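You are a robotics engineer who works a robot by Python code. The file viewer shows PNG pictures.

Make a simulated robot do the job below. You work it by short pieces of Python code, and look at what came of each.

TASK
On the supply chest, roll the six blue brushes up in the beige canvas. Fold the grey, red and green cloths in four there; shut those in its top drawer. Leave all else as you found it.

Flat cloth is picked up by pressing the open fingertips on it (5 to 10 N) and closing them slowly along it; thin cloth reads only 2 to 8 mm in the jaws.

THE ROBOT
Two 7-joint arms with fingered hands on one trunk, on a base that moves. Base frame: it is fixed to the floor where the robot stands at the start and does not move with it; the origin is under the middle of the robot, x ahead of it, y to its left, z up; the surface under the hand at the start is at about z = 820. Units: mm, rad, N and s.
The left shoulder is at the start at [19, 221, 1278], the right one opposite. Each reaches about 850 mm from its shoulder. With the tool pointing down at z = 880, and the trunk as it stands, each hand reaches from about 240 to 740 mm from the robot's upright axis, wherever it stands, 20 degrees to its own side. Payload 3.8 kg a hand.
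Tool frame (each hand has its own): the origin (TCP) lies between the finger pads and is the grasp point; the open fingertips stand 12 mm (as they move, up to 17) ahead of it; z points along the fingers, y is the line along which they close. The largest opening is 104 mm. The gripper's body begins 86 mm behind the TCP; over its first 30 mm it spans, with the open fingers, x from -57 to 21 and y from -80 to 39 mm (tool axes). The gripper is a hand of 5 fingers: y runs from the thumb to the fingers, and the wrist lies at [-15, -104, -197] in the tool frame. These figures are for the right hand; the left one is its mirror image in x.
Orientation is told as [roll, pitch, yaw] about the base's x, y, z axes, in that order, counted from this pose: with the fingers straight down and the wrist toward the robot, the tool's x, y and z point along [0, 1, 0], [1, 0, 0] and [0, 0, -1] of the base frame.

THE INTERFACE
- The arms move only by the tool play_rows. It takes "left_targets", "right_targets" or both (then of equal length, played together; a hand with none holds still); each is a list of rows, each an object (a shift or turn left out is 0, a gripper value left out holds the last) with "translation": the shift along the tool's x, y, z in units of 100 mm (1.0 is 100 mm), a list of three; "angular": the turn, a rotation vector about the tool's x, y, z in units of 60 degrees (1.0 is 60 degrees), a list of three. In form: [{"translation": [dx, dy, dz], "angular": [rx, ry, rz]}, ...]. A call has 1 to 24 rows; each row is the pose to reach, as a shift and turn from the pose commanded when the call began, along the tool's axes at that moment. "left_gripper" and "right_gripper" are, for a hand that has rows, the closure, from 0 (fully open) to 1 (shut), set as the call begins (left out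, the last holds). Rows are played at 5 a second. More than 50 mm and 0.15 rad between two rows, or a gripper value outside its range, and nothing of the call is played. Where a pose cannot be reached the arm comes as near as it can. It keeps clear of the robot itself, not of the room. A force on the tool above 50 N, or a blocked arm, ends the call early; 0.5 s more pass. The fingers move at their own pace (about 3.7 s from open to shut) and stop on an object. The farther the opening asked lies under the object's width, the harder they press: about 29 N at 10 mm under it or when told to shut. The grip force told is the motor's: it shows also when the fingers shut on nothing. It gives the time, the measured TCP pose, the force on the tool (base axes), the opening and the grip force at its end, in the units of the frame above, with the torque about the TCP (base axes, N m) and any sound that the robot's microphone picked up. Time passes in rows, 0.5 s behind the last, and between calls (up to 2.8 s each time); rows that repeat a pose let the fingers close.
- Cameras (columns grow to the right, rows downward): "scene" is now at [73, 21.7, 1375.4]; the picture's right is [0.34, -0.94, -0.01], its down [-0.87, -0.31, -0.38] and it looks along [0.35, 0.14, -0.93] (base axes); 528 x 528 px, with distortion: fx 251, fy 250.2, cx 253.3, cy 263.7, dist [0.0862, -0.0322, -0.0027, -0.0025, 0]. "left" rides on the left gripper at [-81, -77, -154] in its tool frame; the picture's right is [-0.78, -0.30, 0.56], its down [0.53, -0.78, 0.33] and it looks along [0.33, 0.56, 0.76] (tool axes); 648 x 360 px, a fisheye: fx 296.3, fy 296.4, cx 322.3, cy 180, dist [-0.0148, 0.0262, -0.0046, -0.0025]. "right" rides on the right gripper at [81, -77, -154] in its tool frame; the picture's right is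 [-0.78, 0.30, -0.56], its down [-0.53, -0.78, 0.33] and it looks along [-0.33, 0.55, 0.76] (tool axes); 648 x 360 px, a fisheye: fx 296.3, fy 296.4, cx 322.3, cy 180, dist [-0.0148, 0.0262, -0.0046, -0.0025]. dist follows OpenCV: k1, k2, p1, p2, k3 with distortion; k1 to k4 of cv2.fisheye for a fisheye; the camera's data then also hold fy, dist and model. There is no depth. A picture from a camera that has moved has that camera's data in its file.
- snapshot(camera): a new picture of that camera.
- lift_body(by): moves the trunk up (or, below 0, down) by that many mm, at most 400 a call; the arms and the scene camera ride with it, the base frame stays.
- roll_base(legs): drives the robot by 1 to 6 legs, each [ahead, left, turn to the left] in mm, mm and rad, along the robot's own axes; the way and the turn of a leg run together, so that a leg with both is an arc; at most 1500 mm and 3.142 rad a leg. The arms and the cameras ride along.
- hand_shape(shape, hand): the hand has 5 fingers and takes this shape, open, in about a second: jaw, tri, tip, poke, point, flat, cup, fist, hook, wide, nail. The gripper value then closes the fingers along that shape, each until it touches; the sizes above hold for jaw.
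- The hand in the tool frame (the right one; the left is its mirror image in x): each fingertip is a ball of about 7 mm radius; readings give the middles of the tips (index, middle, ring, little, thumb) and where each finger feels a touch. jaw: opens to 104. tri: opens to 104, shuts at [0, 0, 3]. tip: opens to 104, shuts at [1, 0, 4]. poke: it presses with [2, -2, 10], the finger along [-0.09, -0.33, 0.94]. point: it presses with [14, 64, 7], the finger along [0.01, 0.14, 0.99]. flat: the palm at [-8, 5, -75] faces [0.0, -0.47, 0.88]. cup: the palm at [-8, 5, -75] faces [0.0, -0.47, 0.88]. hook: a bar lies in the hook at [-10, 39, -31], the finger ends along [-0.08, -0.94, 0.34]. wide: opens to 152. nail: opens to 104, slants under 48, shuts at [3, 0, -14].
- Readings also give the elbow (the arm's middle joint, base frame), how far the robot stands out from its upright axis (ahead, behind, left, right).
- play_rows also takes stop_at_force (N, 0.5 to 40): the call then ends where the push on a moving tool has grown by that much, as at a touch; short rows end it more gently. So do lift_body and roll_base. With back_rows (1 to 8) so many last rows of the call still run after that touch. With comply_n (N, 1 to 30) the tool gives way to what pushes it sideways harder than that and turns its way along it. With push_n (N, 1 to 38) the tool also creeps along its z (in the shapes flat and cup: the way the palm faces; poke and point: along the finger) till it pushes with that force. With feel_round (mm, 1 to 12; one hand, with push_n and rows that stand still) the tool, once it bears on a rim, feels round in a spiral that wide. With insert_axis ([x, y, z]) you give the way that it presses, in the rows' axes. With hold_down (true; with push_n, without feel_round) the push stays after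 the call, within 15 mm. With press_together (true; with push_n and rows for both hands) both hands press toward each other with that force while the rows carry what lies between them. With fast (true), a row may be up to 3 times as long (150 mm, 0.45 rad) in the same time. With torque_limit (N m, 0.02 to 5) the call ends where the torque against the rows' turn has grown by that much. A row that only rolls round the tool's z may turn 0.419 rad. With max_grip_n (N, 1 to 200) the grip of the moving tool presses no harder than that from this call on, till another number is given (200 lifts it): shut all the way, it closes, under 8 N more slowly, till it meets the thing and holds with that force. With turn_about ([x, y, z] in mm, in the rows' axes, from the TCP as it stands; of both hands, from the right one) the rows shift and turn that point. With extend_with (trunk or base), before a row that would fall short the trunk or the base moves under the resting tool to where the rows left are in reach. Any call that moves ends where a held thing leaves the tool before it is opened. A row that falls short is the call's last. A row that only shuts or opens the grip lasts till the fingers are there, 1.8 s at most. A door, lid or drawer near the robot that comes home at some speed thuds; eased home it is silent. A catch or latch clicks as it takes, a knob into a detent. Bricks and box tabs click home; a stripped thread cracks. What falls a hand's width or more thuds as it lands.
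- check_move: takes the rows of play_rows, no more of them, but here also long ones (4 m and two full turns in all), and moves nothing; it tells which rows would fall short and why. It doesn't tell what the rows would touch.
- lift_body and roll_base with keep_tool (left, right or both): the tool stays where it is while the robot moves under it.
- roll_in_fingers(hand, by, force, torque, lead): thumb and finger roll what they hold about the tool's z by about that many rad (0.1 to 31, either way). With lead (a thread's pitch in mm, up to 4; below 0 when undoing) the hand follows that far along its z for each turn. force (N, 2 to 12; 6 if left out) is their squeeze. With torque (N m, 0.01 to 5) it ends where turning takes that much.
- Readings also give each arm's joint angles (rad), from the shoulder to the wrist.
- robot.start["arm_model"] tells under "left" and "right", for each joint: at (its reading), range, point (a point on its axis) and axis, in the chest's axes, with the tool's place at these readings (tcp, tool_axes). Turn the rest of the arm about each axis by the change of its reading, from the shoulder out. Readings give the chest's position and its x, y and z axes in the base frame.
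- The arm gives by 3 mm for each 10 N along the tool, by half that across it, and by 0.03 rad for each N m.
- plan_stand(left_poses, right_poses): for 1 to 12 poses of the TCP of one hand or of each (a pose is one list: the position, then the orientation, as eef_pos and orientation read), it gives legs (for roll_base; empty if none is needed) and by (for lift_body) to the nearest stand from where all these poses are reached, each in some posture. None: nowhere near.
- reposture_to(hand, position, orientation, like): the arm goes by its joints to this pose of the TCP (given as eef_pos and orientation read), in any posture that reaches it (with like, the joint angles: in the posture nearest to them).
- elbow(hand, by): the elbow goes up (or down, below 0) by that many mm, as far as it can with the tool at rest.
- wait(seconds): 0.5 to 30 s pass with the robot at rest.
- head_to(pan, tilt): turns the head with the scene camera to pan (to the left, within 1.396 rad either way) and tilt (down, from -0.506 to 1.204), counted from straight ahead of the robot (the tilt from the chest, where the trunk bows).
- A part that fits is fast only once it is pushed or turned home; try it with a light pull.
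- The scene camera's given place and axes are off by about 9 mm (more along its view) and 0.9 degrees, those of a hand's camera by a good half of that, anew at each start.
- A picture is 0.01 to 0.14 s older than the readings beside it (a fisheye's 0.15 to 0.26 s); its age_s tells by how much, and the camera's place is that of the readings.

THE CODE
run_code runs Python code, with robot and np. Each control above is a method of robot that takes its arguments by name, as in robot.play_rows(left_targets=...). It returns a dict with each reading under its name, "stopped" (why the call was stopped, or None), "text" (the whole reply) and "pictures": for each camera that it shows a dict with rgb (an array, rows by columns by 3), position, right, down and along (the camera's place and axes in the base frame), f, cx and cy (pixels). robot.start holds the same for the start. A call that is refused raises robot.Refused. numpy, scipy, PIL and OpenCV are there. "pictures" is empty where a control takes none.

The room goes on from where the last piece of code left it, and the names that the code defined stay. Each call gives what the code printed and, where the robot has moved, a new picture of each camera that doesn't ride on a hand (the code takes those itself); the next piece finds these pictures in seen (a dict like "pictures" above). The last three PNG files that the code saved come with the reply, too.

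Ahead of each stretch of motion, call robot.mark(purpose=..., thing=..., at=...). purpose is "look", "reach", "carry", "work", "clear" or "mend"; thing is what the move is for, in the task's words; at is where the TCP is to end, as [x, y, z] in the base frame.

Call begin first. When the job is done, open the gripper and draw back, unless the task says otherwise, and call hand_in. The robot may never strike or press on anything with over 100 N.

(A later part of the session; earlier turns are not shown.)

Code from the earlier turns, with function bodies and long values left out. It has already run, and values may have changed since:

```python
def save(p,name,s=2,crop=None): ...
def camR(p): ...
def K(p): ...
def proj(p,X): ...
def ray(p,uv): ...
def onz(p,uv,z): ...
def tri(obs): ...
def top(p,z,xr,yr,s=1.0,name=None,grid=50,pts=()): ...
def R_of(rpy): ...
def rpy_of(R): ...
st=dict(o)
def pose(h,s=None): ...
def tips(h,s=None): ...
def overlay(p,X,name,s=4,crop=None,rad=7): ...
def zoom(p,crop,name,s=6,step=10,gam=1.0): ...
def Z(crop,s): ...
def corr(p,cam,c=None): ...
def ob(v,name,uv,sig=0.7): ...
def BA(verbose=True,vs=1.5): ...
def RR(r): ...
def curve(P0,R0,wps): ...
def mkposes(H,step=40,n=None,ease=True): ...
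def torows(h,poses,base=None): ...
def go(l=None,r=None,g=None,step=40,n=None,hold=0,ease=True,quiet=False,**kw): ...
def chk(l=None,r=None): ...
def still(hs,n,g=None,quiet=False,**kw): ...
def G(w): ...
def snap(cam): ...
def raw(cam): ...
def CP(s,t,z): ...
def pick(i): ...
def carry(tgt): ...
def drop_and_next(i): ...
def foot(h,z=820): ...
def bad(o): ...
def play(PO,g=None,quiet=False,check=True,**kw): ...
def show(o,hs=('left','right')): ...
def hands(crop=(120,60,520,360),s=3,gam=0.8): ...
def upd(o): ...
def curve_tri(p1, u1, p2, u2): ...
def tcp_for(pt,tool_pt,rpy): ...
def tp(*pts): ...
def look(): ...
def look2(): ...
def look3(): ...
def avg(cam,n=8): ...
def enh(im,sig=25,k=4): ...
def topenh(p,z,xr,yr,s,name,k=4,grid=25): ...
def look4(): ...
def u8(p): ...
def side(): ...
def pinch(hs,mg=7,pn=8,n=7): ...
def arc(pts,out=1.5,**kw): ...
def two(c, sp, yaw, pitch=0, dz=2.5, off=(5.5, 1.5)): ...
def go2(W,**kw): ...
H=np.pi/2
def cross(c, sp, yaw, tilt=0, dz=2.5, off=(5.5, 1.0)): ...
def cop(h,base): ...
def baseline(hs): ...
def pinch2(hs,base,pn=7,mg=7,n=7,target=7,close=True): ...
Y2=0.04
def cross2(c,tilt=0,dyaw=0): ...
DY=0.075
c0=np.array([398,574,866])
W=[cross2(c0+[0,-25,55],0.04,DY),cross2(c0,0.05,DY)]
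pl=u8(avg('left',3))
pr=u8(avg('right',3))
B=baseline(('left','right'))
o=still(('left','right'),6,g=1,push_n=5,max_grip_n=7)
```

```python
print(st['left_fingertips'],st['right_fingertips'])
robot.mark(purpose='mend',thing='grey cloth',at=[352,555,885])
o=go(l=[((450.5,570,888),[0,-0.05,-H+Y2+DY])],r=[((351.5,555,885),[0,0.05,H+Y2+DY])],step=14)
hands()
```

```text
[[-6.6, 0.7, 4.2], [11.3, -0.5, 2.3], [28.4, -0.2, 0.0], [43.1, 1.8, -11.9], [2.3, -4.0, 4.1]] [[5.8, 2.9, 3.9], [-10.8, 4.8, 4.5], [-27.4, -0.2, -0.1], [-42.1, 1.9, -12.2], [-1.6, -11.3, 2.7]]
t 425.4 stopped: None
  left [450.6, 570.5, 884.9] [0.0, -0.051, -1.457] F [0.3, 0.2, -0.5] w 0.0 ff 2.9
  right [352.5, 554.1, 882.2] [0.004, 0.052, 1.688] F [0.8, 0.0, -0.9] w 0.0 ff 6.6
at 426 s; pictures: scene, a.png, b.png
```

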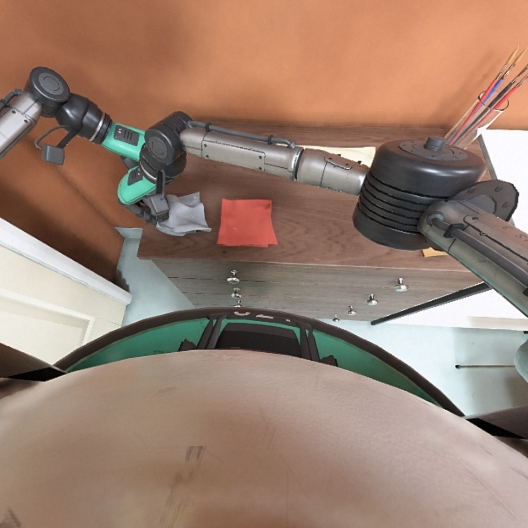

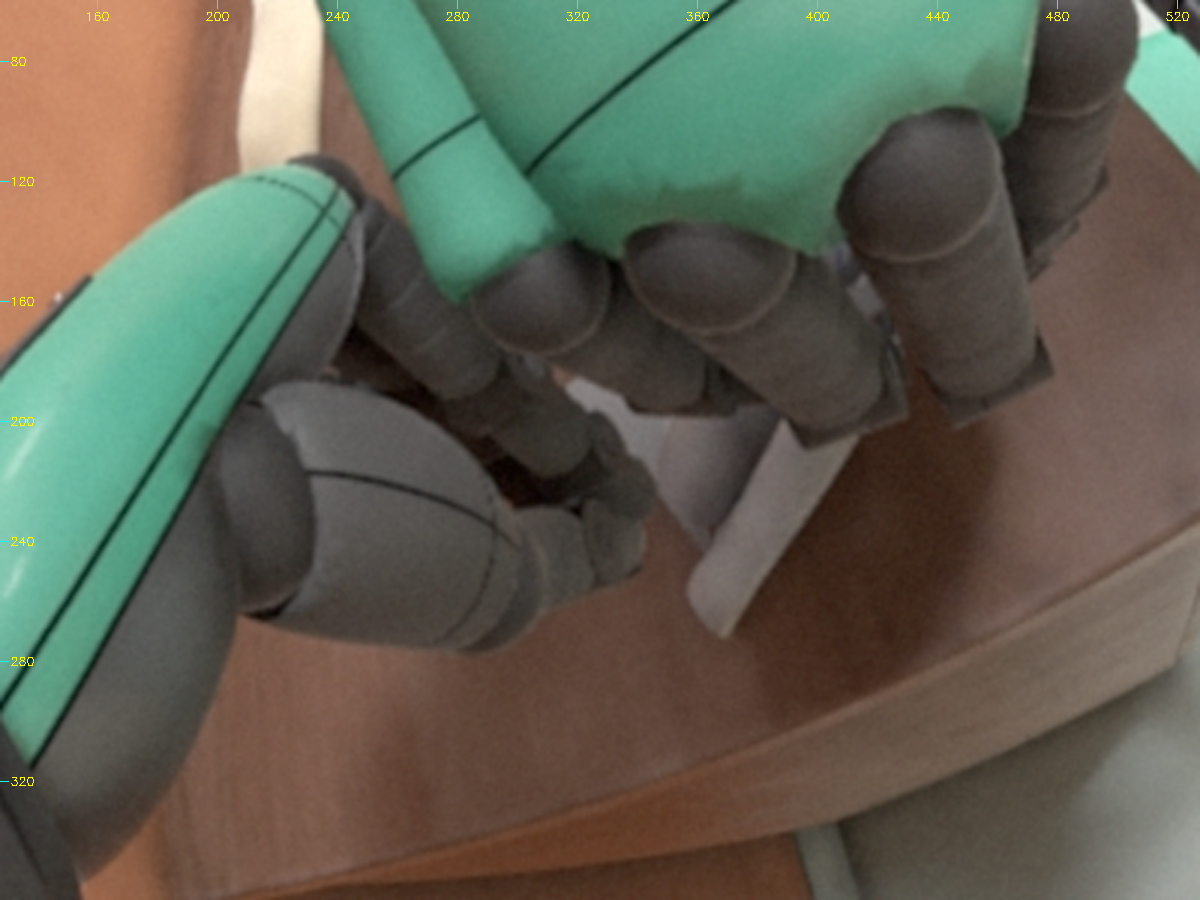

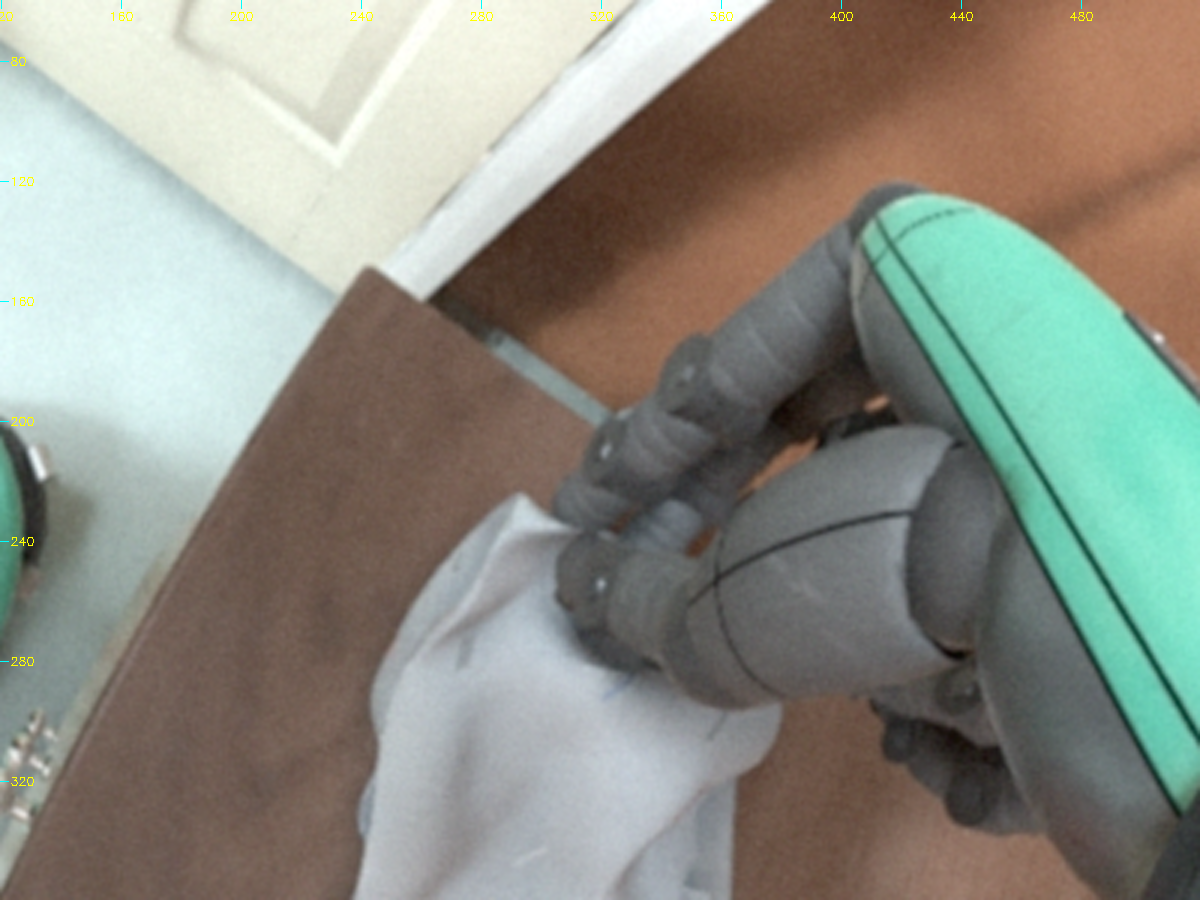

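```python
pl=u8(avg('left',4)); ps=u8(avg('scene',6)); pr=u8(avg('right',4))
zoom(pl,(300,170,440,290),'a.png',8,10,0.7)
zoom(ps,(120,165,220,250),'b.png',11,10,0.8)
for z in (822,830,840,850,860):
    print(z,[np.round(onz(pl,uv,z)[0],0) for uv in ((369,272),(357,256),(413,206),(363,243))])
print(tips('left'))
```

```text
822 [array([459., 591., 822.]), array([466., 575., 822.]), array([408., 555., 822.]), array([458., 567., 822.])]
830 [array([456., 594., 830.]), array([462., 578., 830.]), array([407., 559., 830.]), array([454., 570., 830.])]
840 [array([451., 596., 840.]), array([457., 581., 840.]), array([405., 563., 840.]), array([450., 573., 840.])]
850 [array([447., 599., 850.]), array([453., 585., 850.]), array([403., 568., 850.]), array([446., 577., 850.])]
860 [array([442., 601., 860.]), array([448., 588., 860.]), array([401., 572., 860.]), array([441., 581., 860.])]
[[445.362 567.897 881.197]
 [462.386 568.652 881.557]
 [478.685 570.468 884.564]
 [493.659 569.789 896.901]
 [451.719 577.446 882.251]]
at 430 s; pictures: a.png, b.png
```

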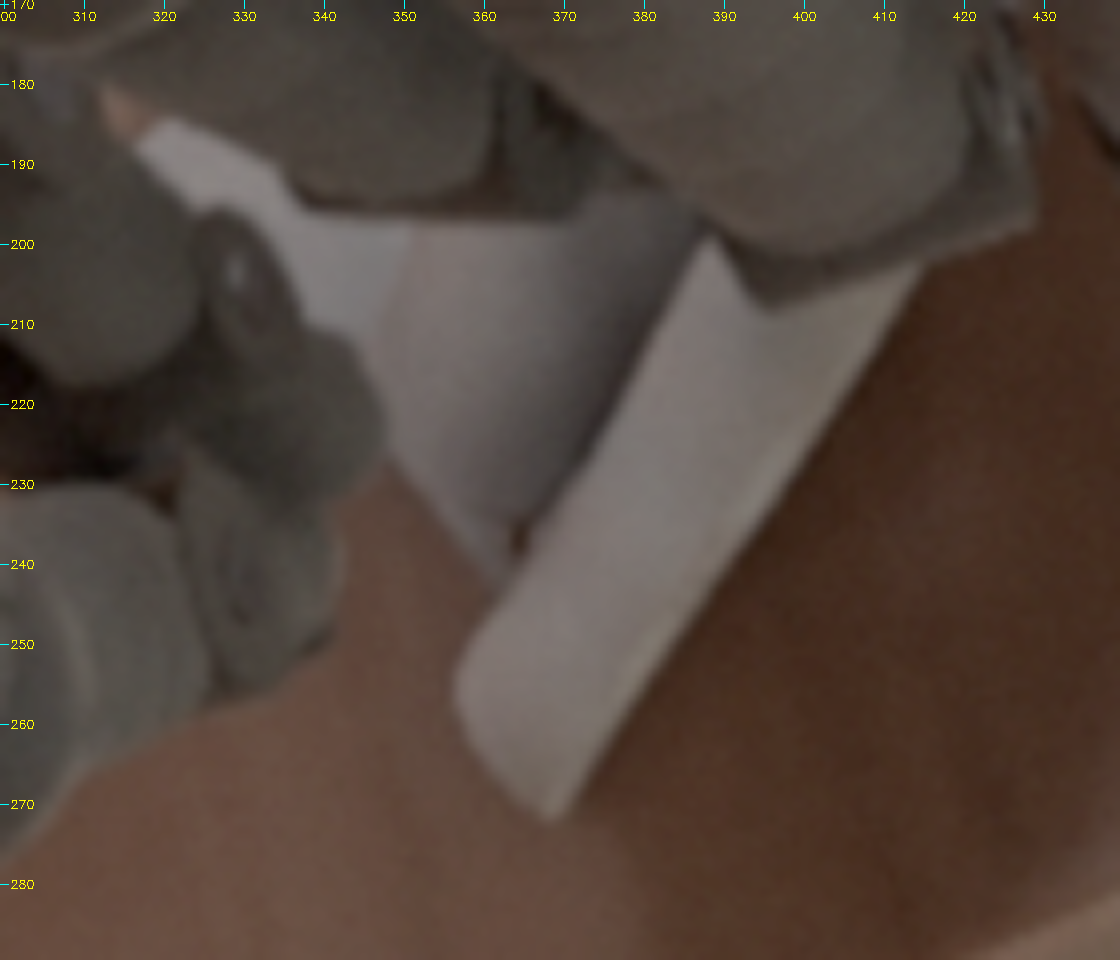

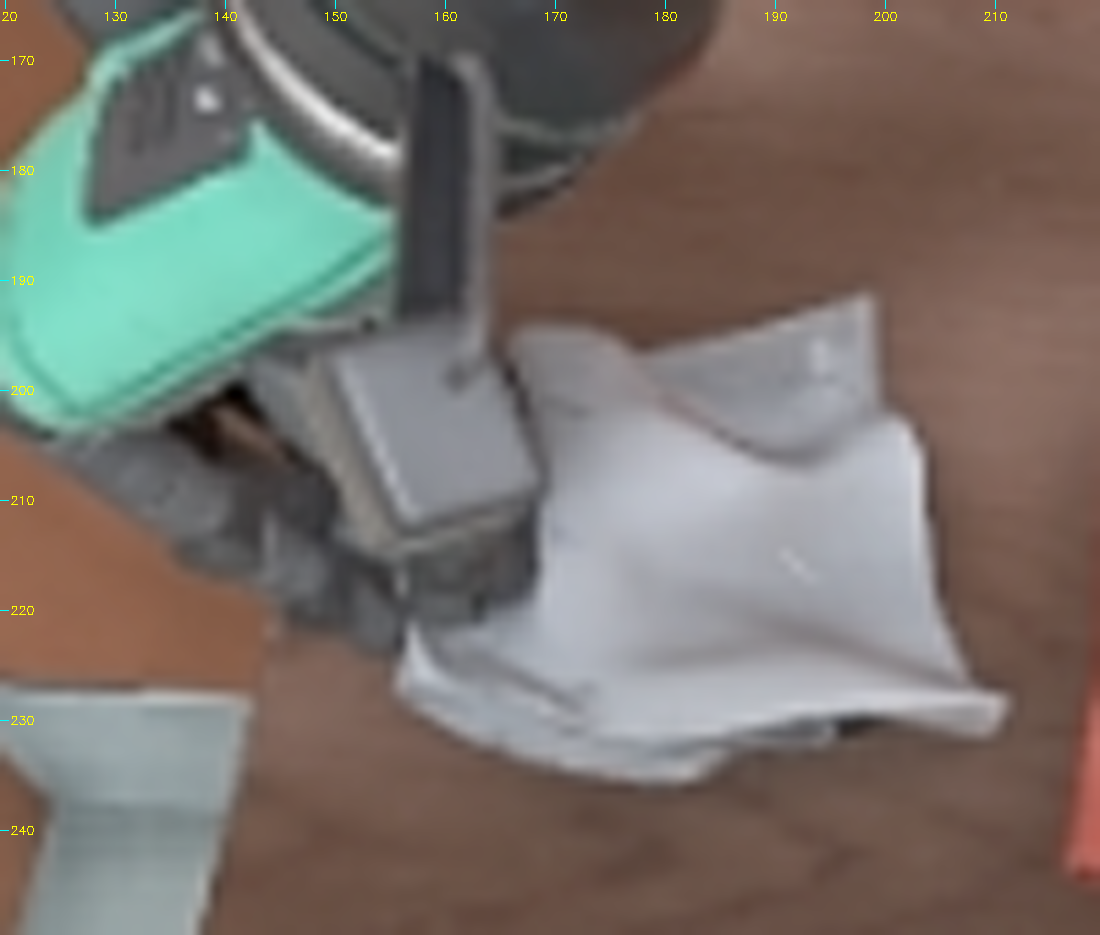

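```python
robot.mark(purpose='mend',thing='grey cloth',at=[445,587,841])
YL=-H+0.2
chk(l=[((446,586,880),[0,-0.07,YL]),((445,587,841),[0,-0.07,YL])])
o=go(l=[((447,585,878),[0,-0.07,YL])],n=3,hold=2,g={'left':G(36)})
pl=u8(avg('left',3)); zoom(pl,(280,150,460,300),'a.png',6,10,0.7)
for z in (830,840,850,860):
    T=foot('left',z); print(z,np.round(proj(pl,T),0).tolist())
```

```text
every row is in reach
left fingertips at the last pose, as now bent (base frame): [[438.0, 584.0, 837.0], [456.0, 586.0, 837.0], [472.0, 590.0, 841.0], [488.0, 591.0, 853.0], [445.0, 594.0, 837.0]]
t 431.2 stopped: None
  left [447.3, 584.5, 877.9] [-0.002, -0.065, -1.367] F [0.2, -0.1, -0.2] w 35.7 ff 0.0
  * left_mean force [0.36, 0.0, -0.32]
830 [[360.0, 211.0], [342.0, 221.0], [374.0, 272.0]]
840 [[353.0, 207.0], [335.0, 218.0], [368.0, 271.0]]
850 [[347.0, 203.0], [328.0, 214.0], [362.0, 269.0]]
860 [[339.0, 198.0], [321.0, 210.0], [354.0, 267.0]]
at 431 s; pictures: scene, a.png
```

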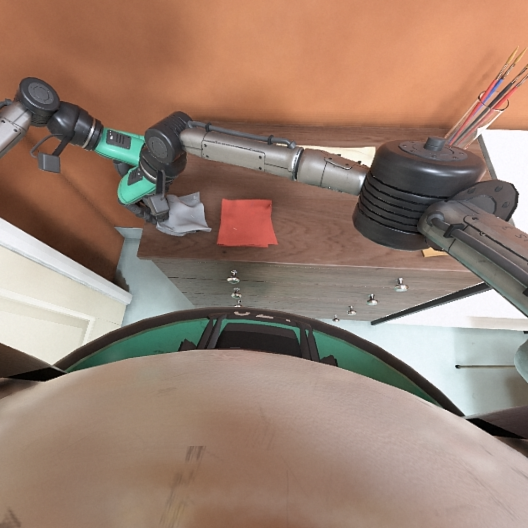

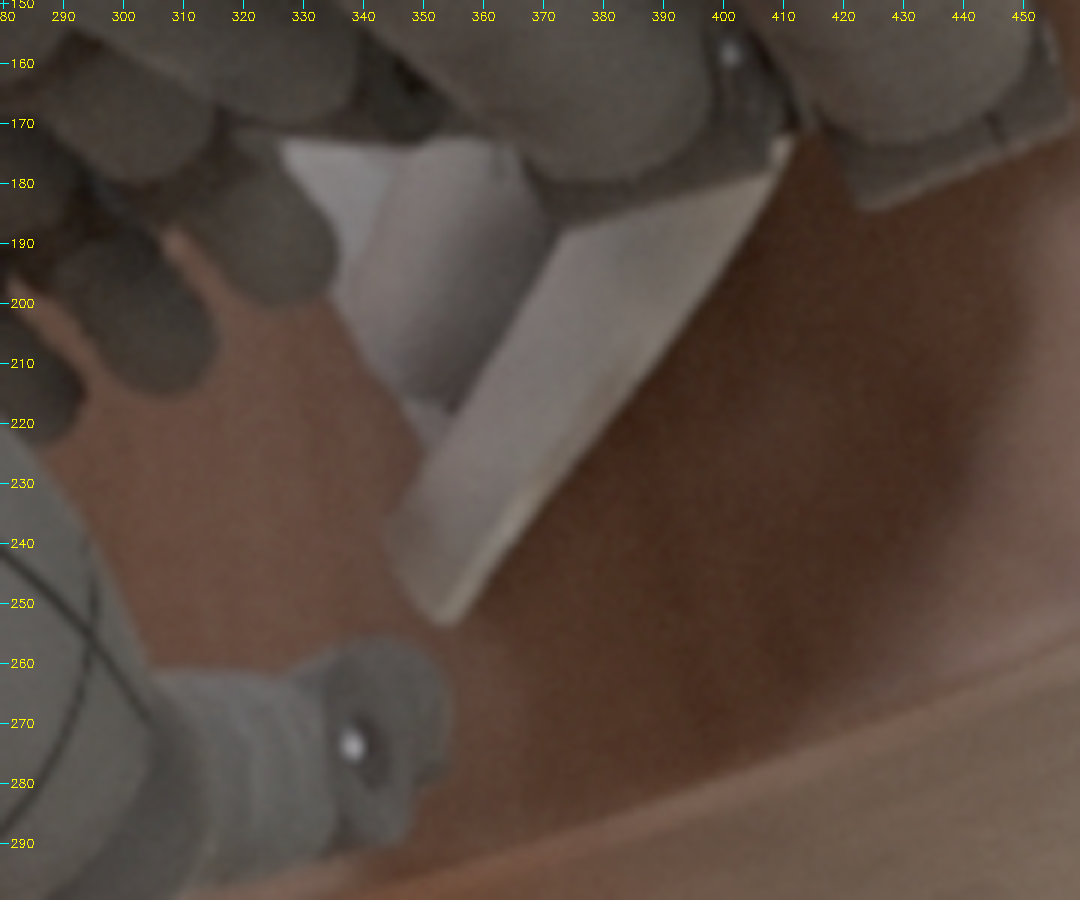

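```python
for z in (822,830,840,850,860):
    print(z,[np.round(onz(pl,uv,z)[0],1) for uv in ((354,253),(345,240),(356,220),(408,178))])
print(tips('left'))
```

```text
822 [array([461. , 588.5, 822. ]), array([467.4, 575.4, 822. ]), array([454.5, 561.7, 822. ]), array([403. , 543.7, 822. ])]
830 [array([456.8, 591.1, 830. ]), array([463. , 578.5, 830. ]), array([450.6, 565.3, 830. ]), array([401.2, 548. , 830. ])]
840 [array([451.6, 594.3, 840. ]), array([457.5, 582.4, 840. ]), array([445.8, 569.9, 840. ]), array([398.8, 553.4, 840. ])]
850 [array([446.4, 597.6, 850. ]), array([452. , 586.3, 850. ]), array([440.9, 574.4, 850. ]), array([396.5, 558.9, 850. ])]
860 [array([441.2, 600.8, 860. ]), array([446.5, 590.1, 860. ]), array([436., 579., 860.]), array([394.1, 564.3, 860. ])]
[[446.199 558.662 875.938]
 [463.166 562.038 875.51 ]
 [480.173 564.274 879.366]
 [495.266 566.468 891.62 ]
 [442.537 609.981 872.705]]
at 431 s; pictures: none, as the robot has not moved
```

```python
o=go(l=[((442,586,860),[0,-0.08,YL]),((439,585,841),[0,-0.08,YL])],step=12,stop_at_force=4)
pl=u8(avg('left',2)); zoom(pl,(280,150,460,300),'a.png',6,10,0.7)
o=still(('left',),6,g=1,max_grip_n=7)
pl=u8(avg('left',2)); zoom(pl,(280,150,460,300),'b.png',6,10,0.7)
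print(st['left_fingertips'])
```

```text
t 433.2 stopped: None
  left [438.0, 585.1, 840.6] [0.004, -0.084, -1.367] F [0.3, 0.0, 0.0] w 36.3 ff 0.1
t 436.4 stopped: None
  left [438.1, 585.5, 841.5] [0.004, -0.084, -1.367] F [0.1, -0.3, 1.5] w 0.0 ff 7.1
  * left_mean force [0.18, -0.12, 0.6]
[[-7.7, 7.3, 5.1], [10.4, 0.1, 5.5], [27.6, -0.5, 0.1], [43.5, 2.3, -11.8], [-0.7, -8.0, 4.0]]
at 436 s; pictures: scene, a.png, b.png
```

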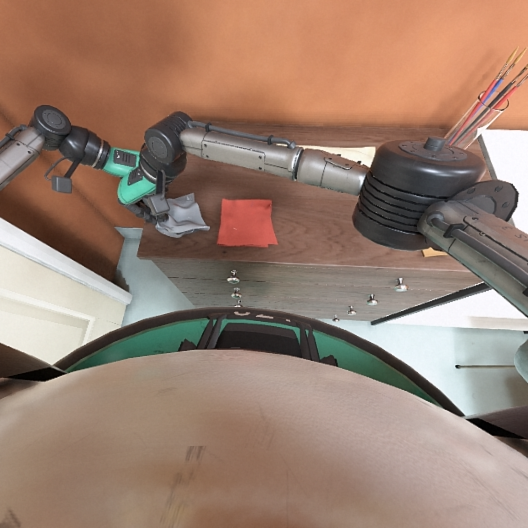

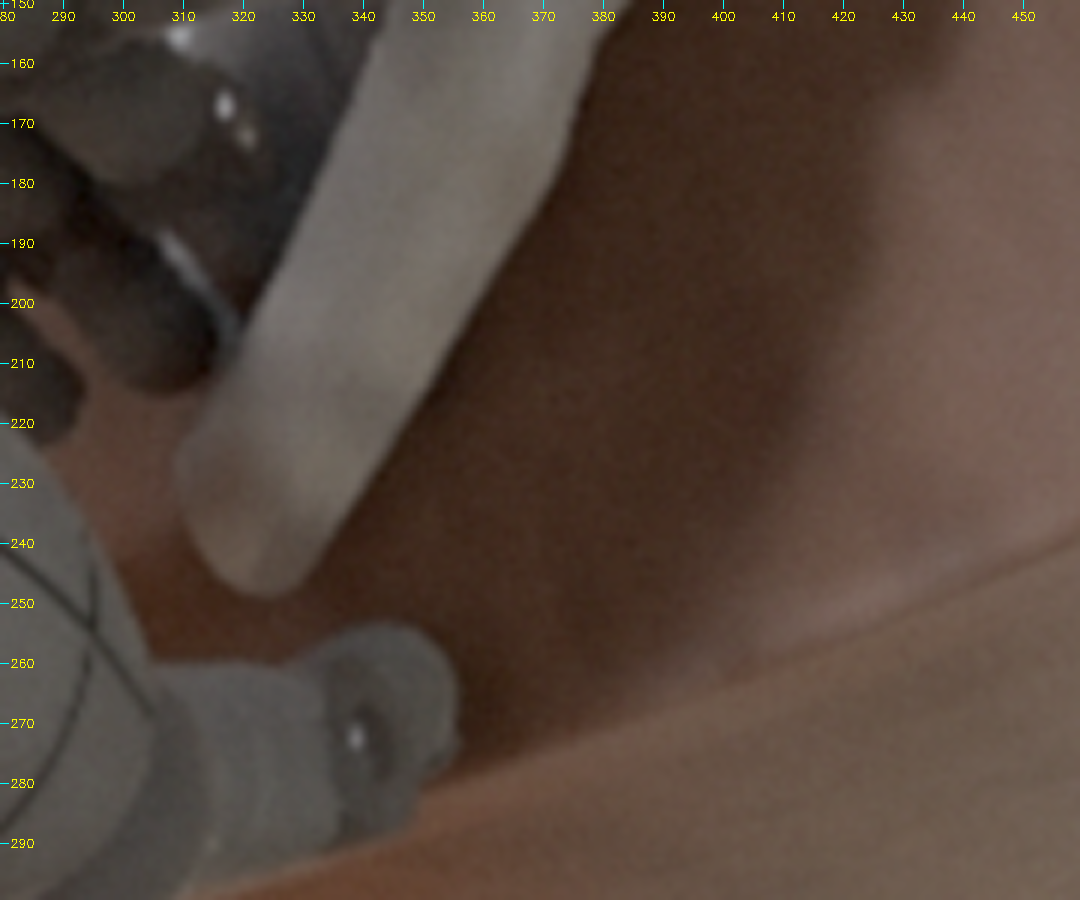

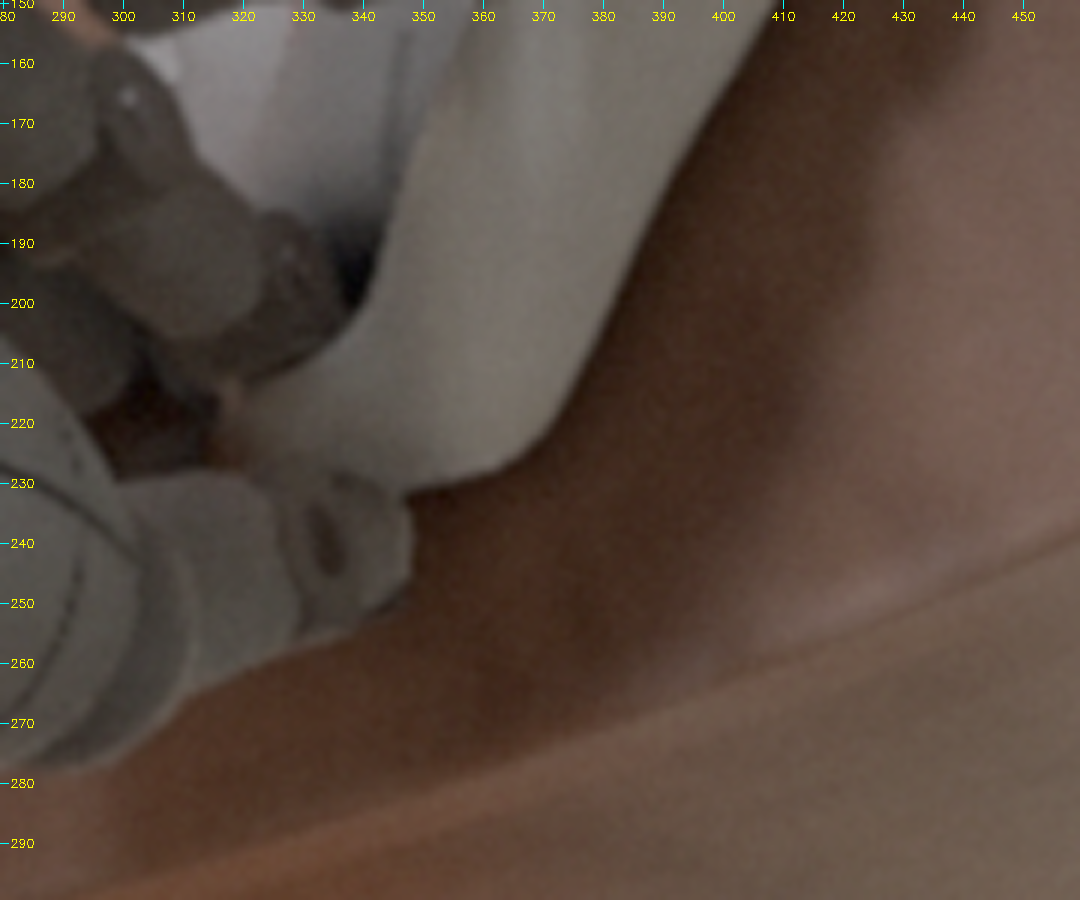

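```python
SP2=95; DY=0.0
robot.mark(purpose='mend',thing='grey cloth',at=[352,480,985])
o=go(l=[((449,565,878),[0,-0.06,-H+0.12]),cross2((400,515,935),0.04)[0],cross2((400,480,986),0.03)[0]],r=[((352.5,550,890),[0,0.05,H+0.09]),cross2((400,515,935),0.04)[1],cross2((400,480,986),0.03)[1]],step=14)
ps=u8(avg('scene',4)); zoom(ps,(110,140,250,260),'c.png',8,10,0.8)
hands()
```

```text
t 440.9 stopped: None
  left [452.9, 481.6, 987.3] [-0.005, -0.028, -1.532] F [-0.9, 0.1, -1.1] w 0.0 ff 7.6
  right [352.2, 479.7, 986.6] [0.0, 0.033, 1.608] F [1.5, -0.2, -0.4] w 0.0 ff 7.0
at 442 s; pictures: scene, c.png, a.png, b.png
```

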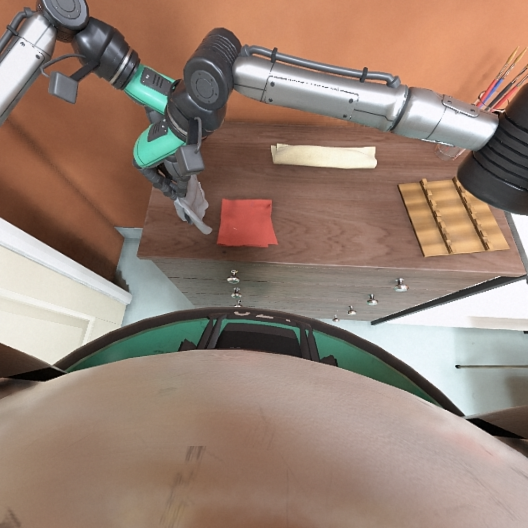

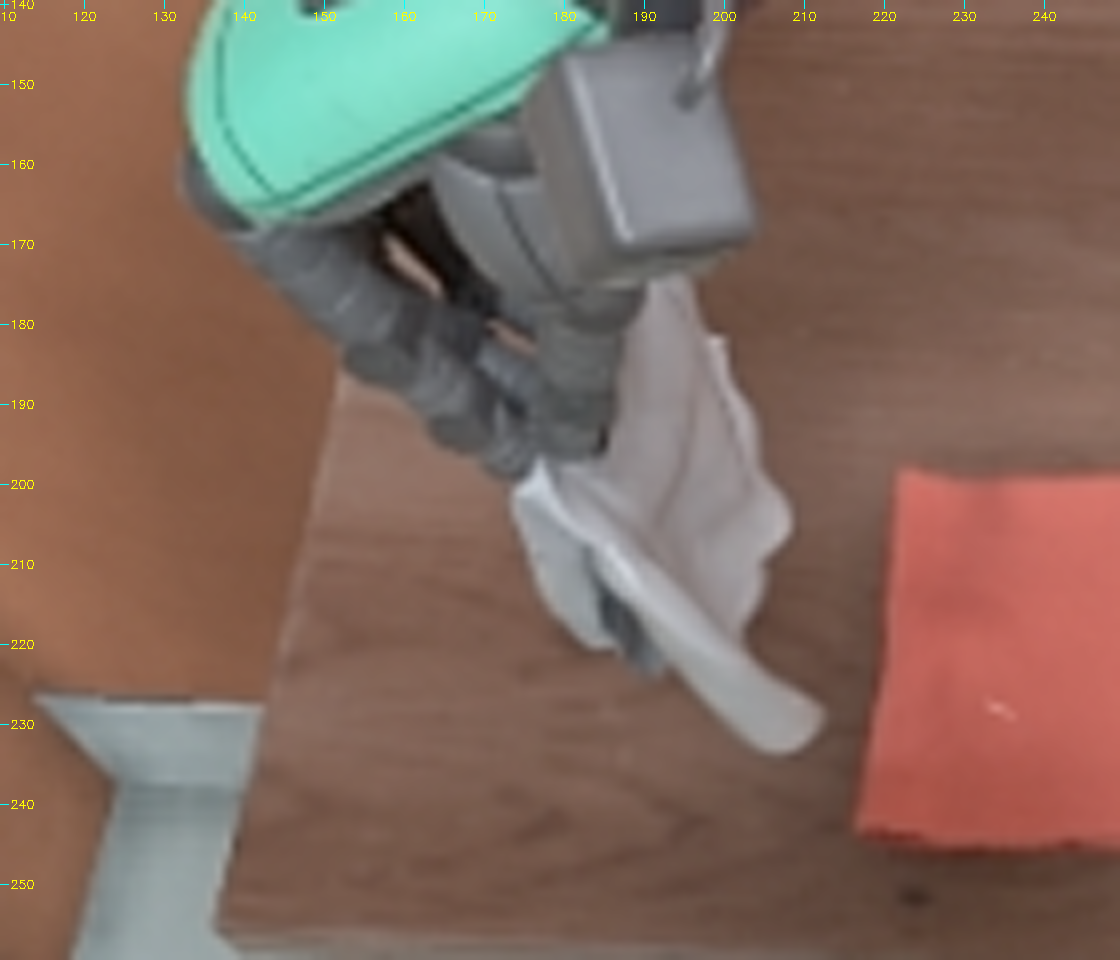

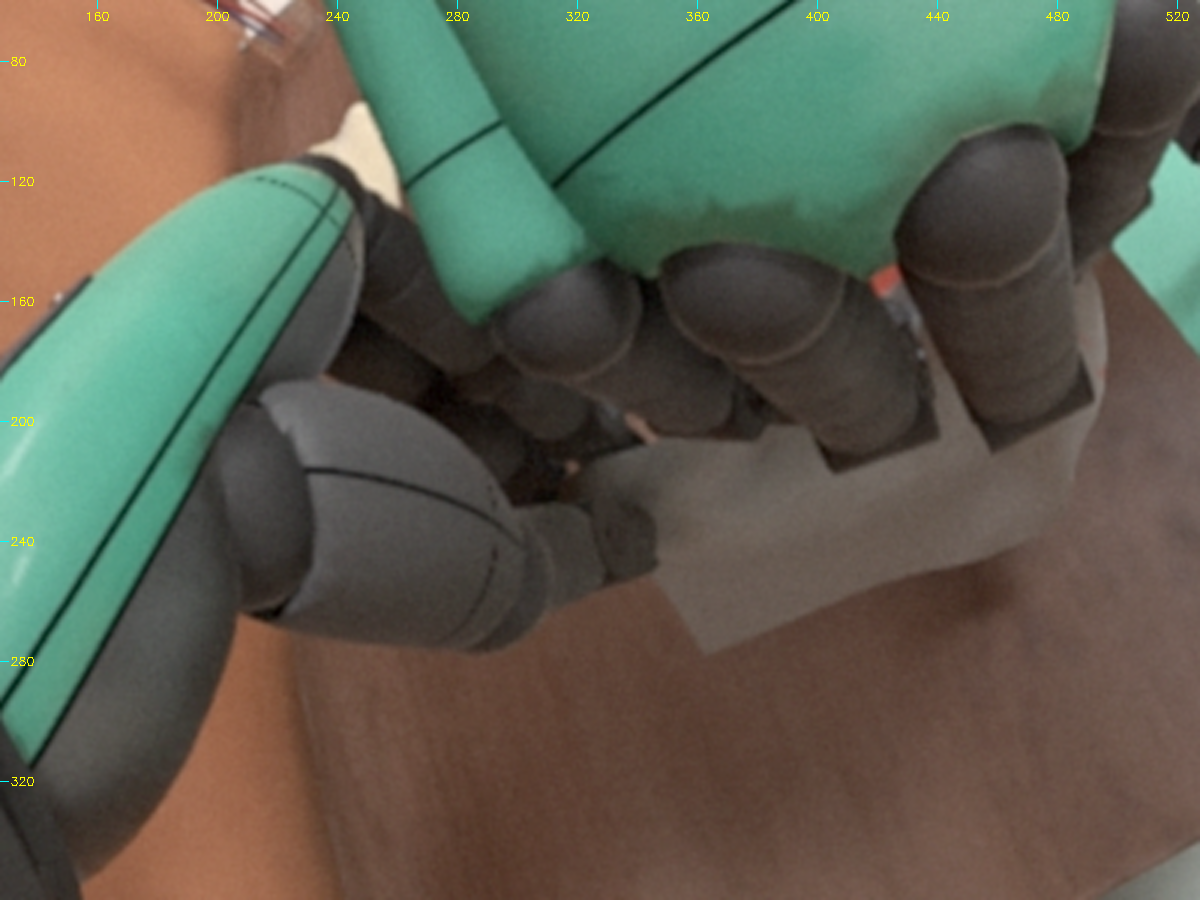

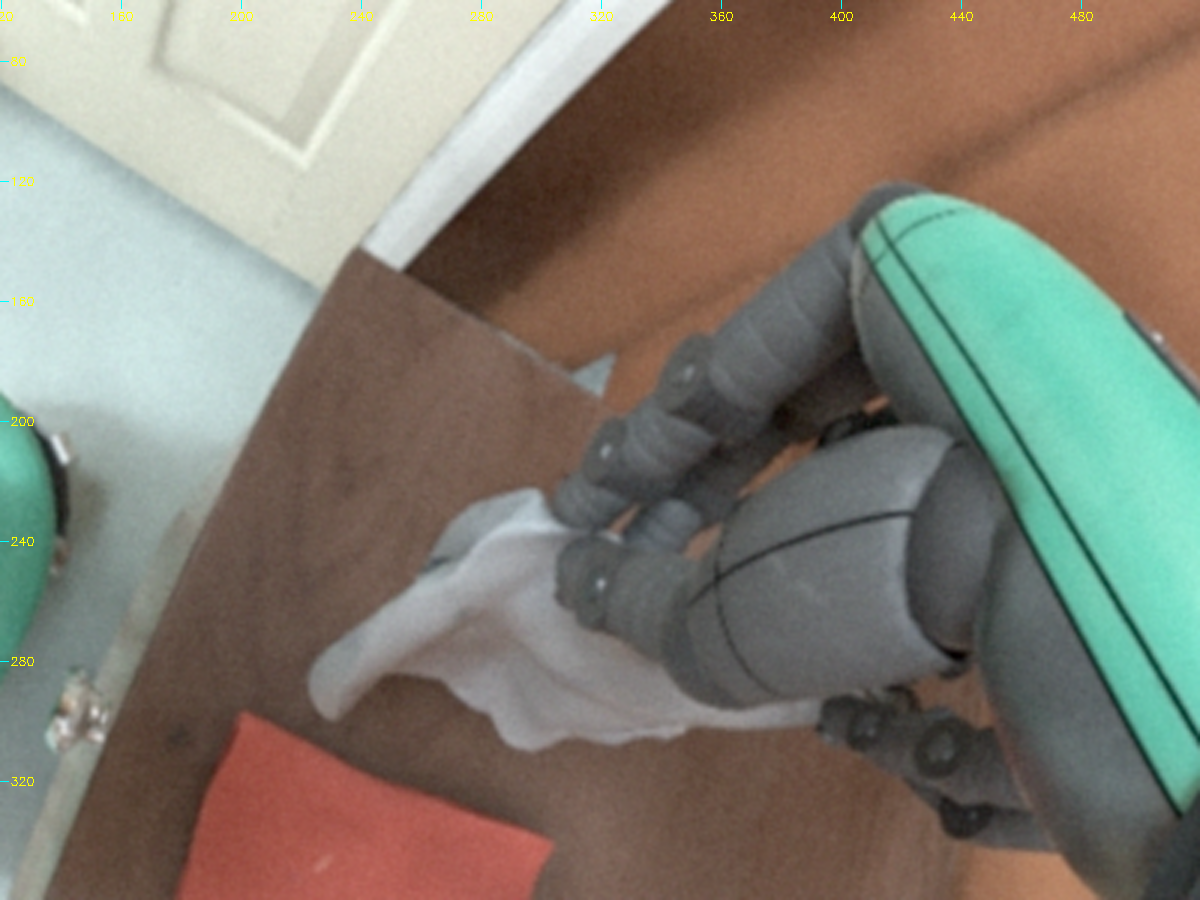

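```python
pr=u8(avg('right',8)); zoom(pr,(210,200,410,330),'a.png',6,10,0.9)
pl=u8(avg('left',8)); zoom(pl,(320,130,510,290),'b.png',6,10,0.6)
ps=u8(avg('scene',10)); zoom(ps,(165,165,225,240),'c.png',14,10,1.0)
for a,b in (((208,231),(226,292)),((207,205),(296,308)),((190,223),(259,252)),((184,220),(262,248))):
    print(tri([(ps,a),(pr,b)]))
```

```text
(array([340.326, 433.386, 876.106]), [0.8949370578901426, 0.8949370578901542])
(array([417.878, 452.097, 861.496]), [0.5328811832379132, 0.5328811832378908])
(array([350.119, 476.779, 884.48 ]), [2.0230270529612913, 2.023027052961259])
(array([344.008, 479.307, 905.651]), [2.015026649160242, 2.0150266491602826])
at 442 s; pictures: a.png, b.png, c.png
```

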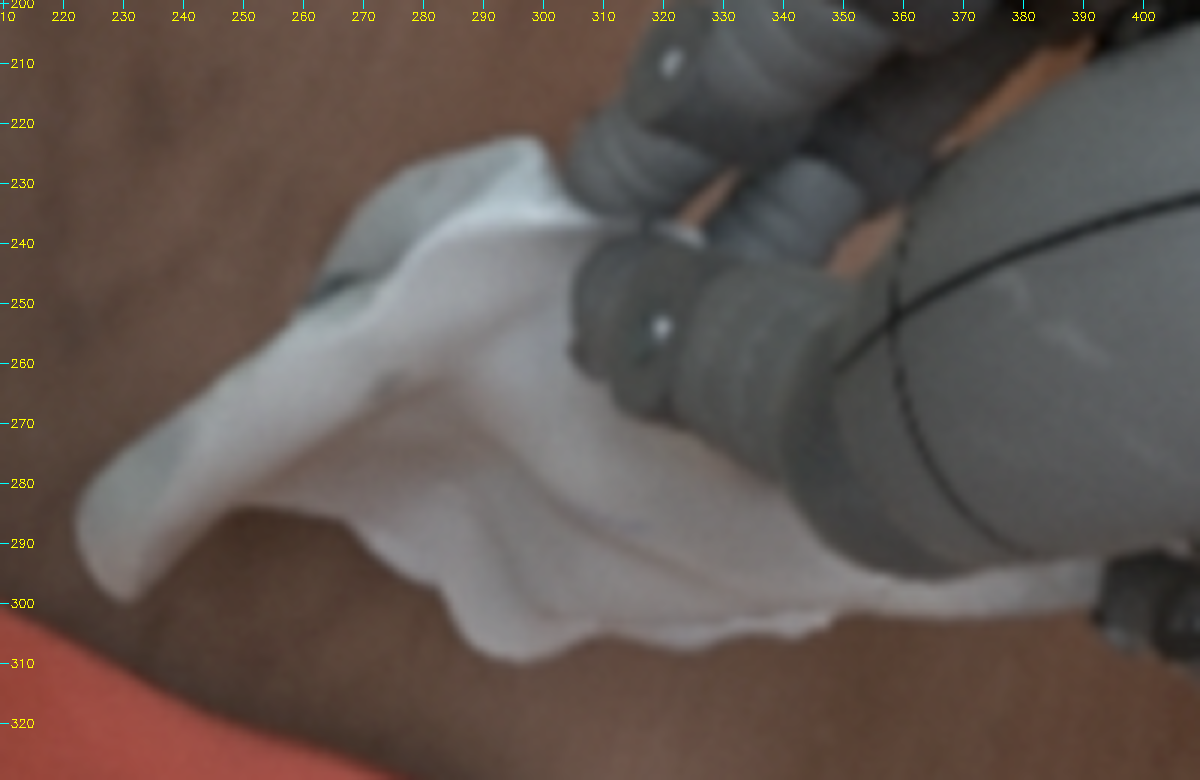

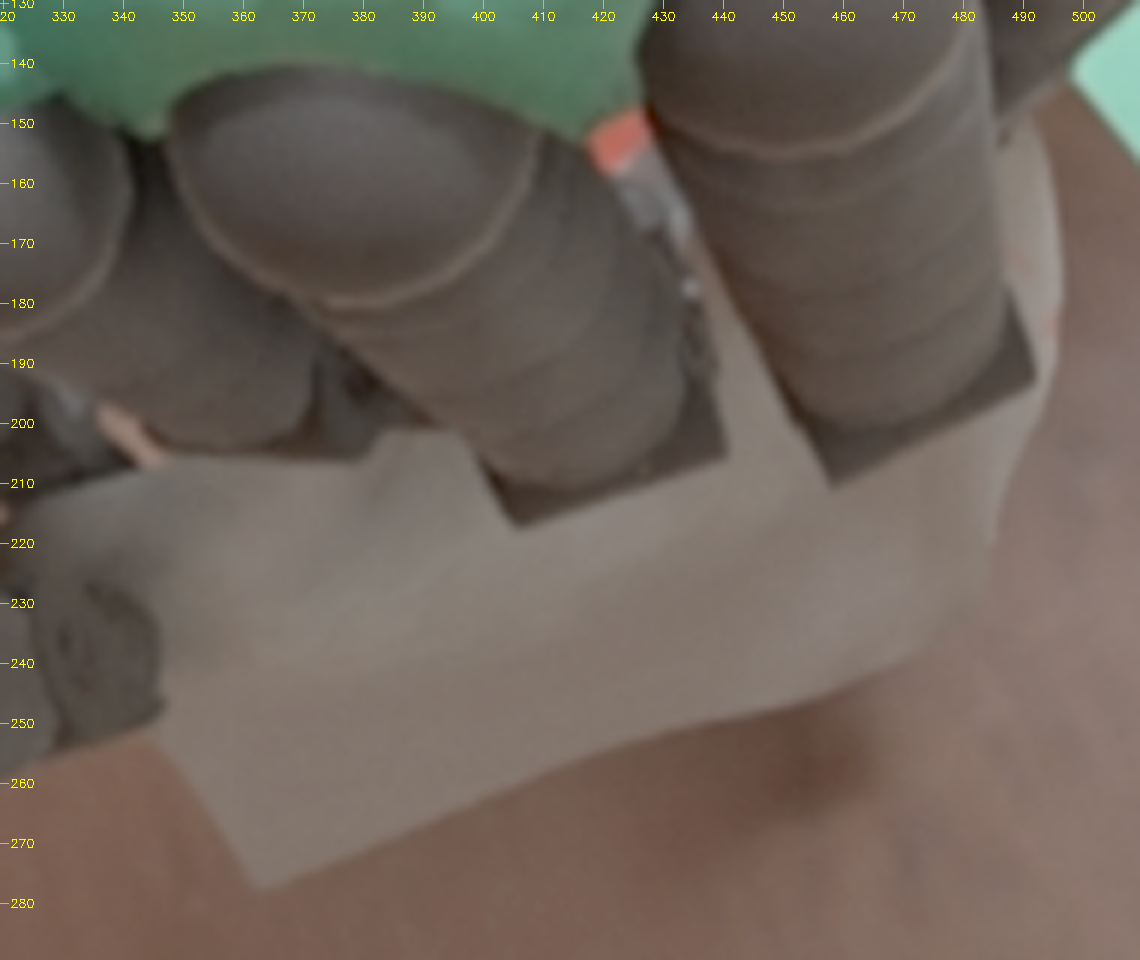

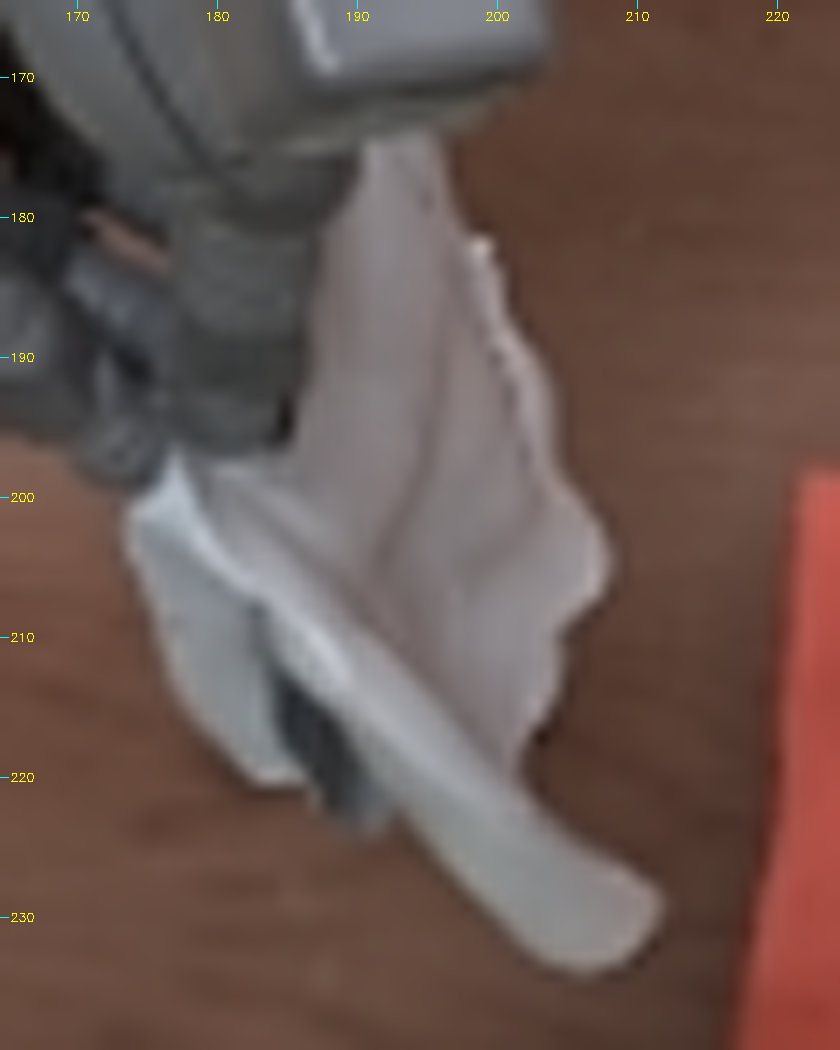

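```python
SP2=94.5
robot.mark(purpose='mend',thing='grey cloth',at=[351,578,840])
W=[cross2((400,462,968),0.03),cross2((400,468,950),0.03),cross2((399,484,930),0.04),cross2((399,508,907),0.05),cross2((398,547,870),0.05),cross2((398,571,848),0.05),cross2((398,580,841),0.05)]
o=go2(W,step=14)
ps=u8(avg('scene',6)); top(ps,826,(310,510),(400,620),5,'c.png',grid=25)
pr=u8(avg('right',4)); zoom(pr,(220,200,460,360),'b.png',5,20,0.9)
```

```text
t 445.8 stopped: None
  left [452.0, 583.0, 843.9] [0.003, -0.052, -1.533] F [-1.4, -0.3, -0.2] w 0.0 ff 7.2
  right [350.2, 578.5, 842.0] [0.004, 0.049, 1.618] F [1.8, -0.2, 0.1] w 0.0 ff 7.3
at 446 s; pictures: scene, c.png, b.png
```

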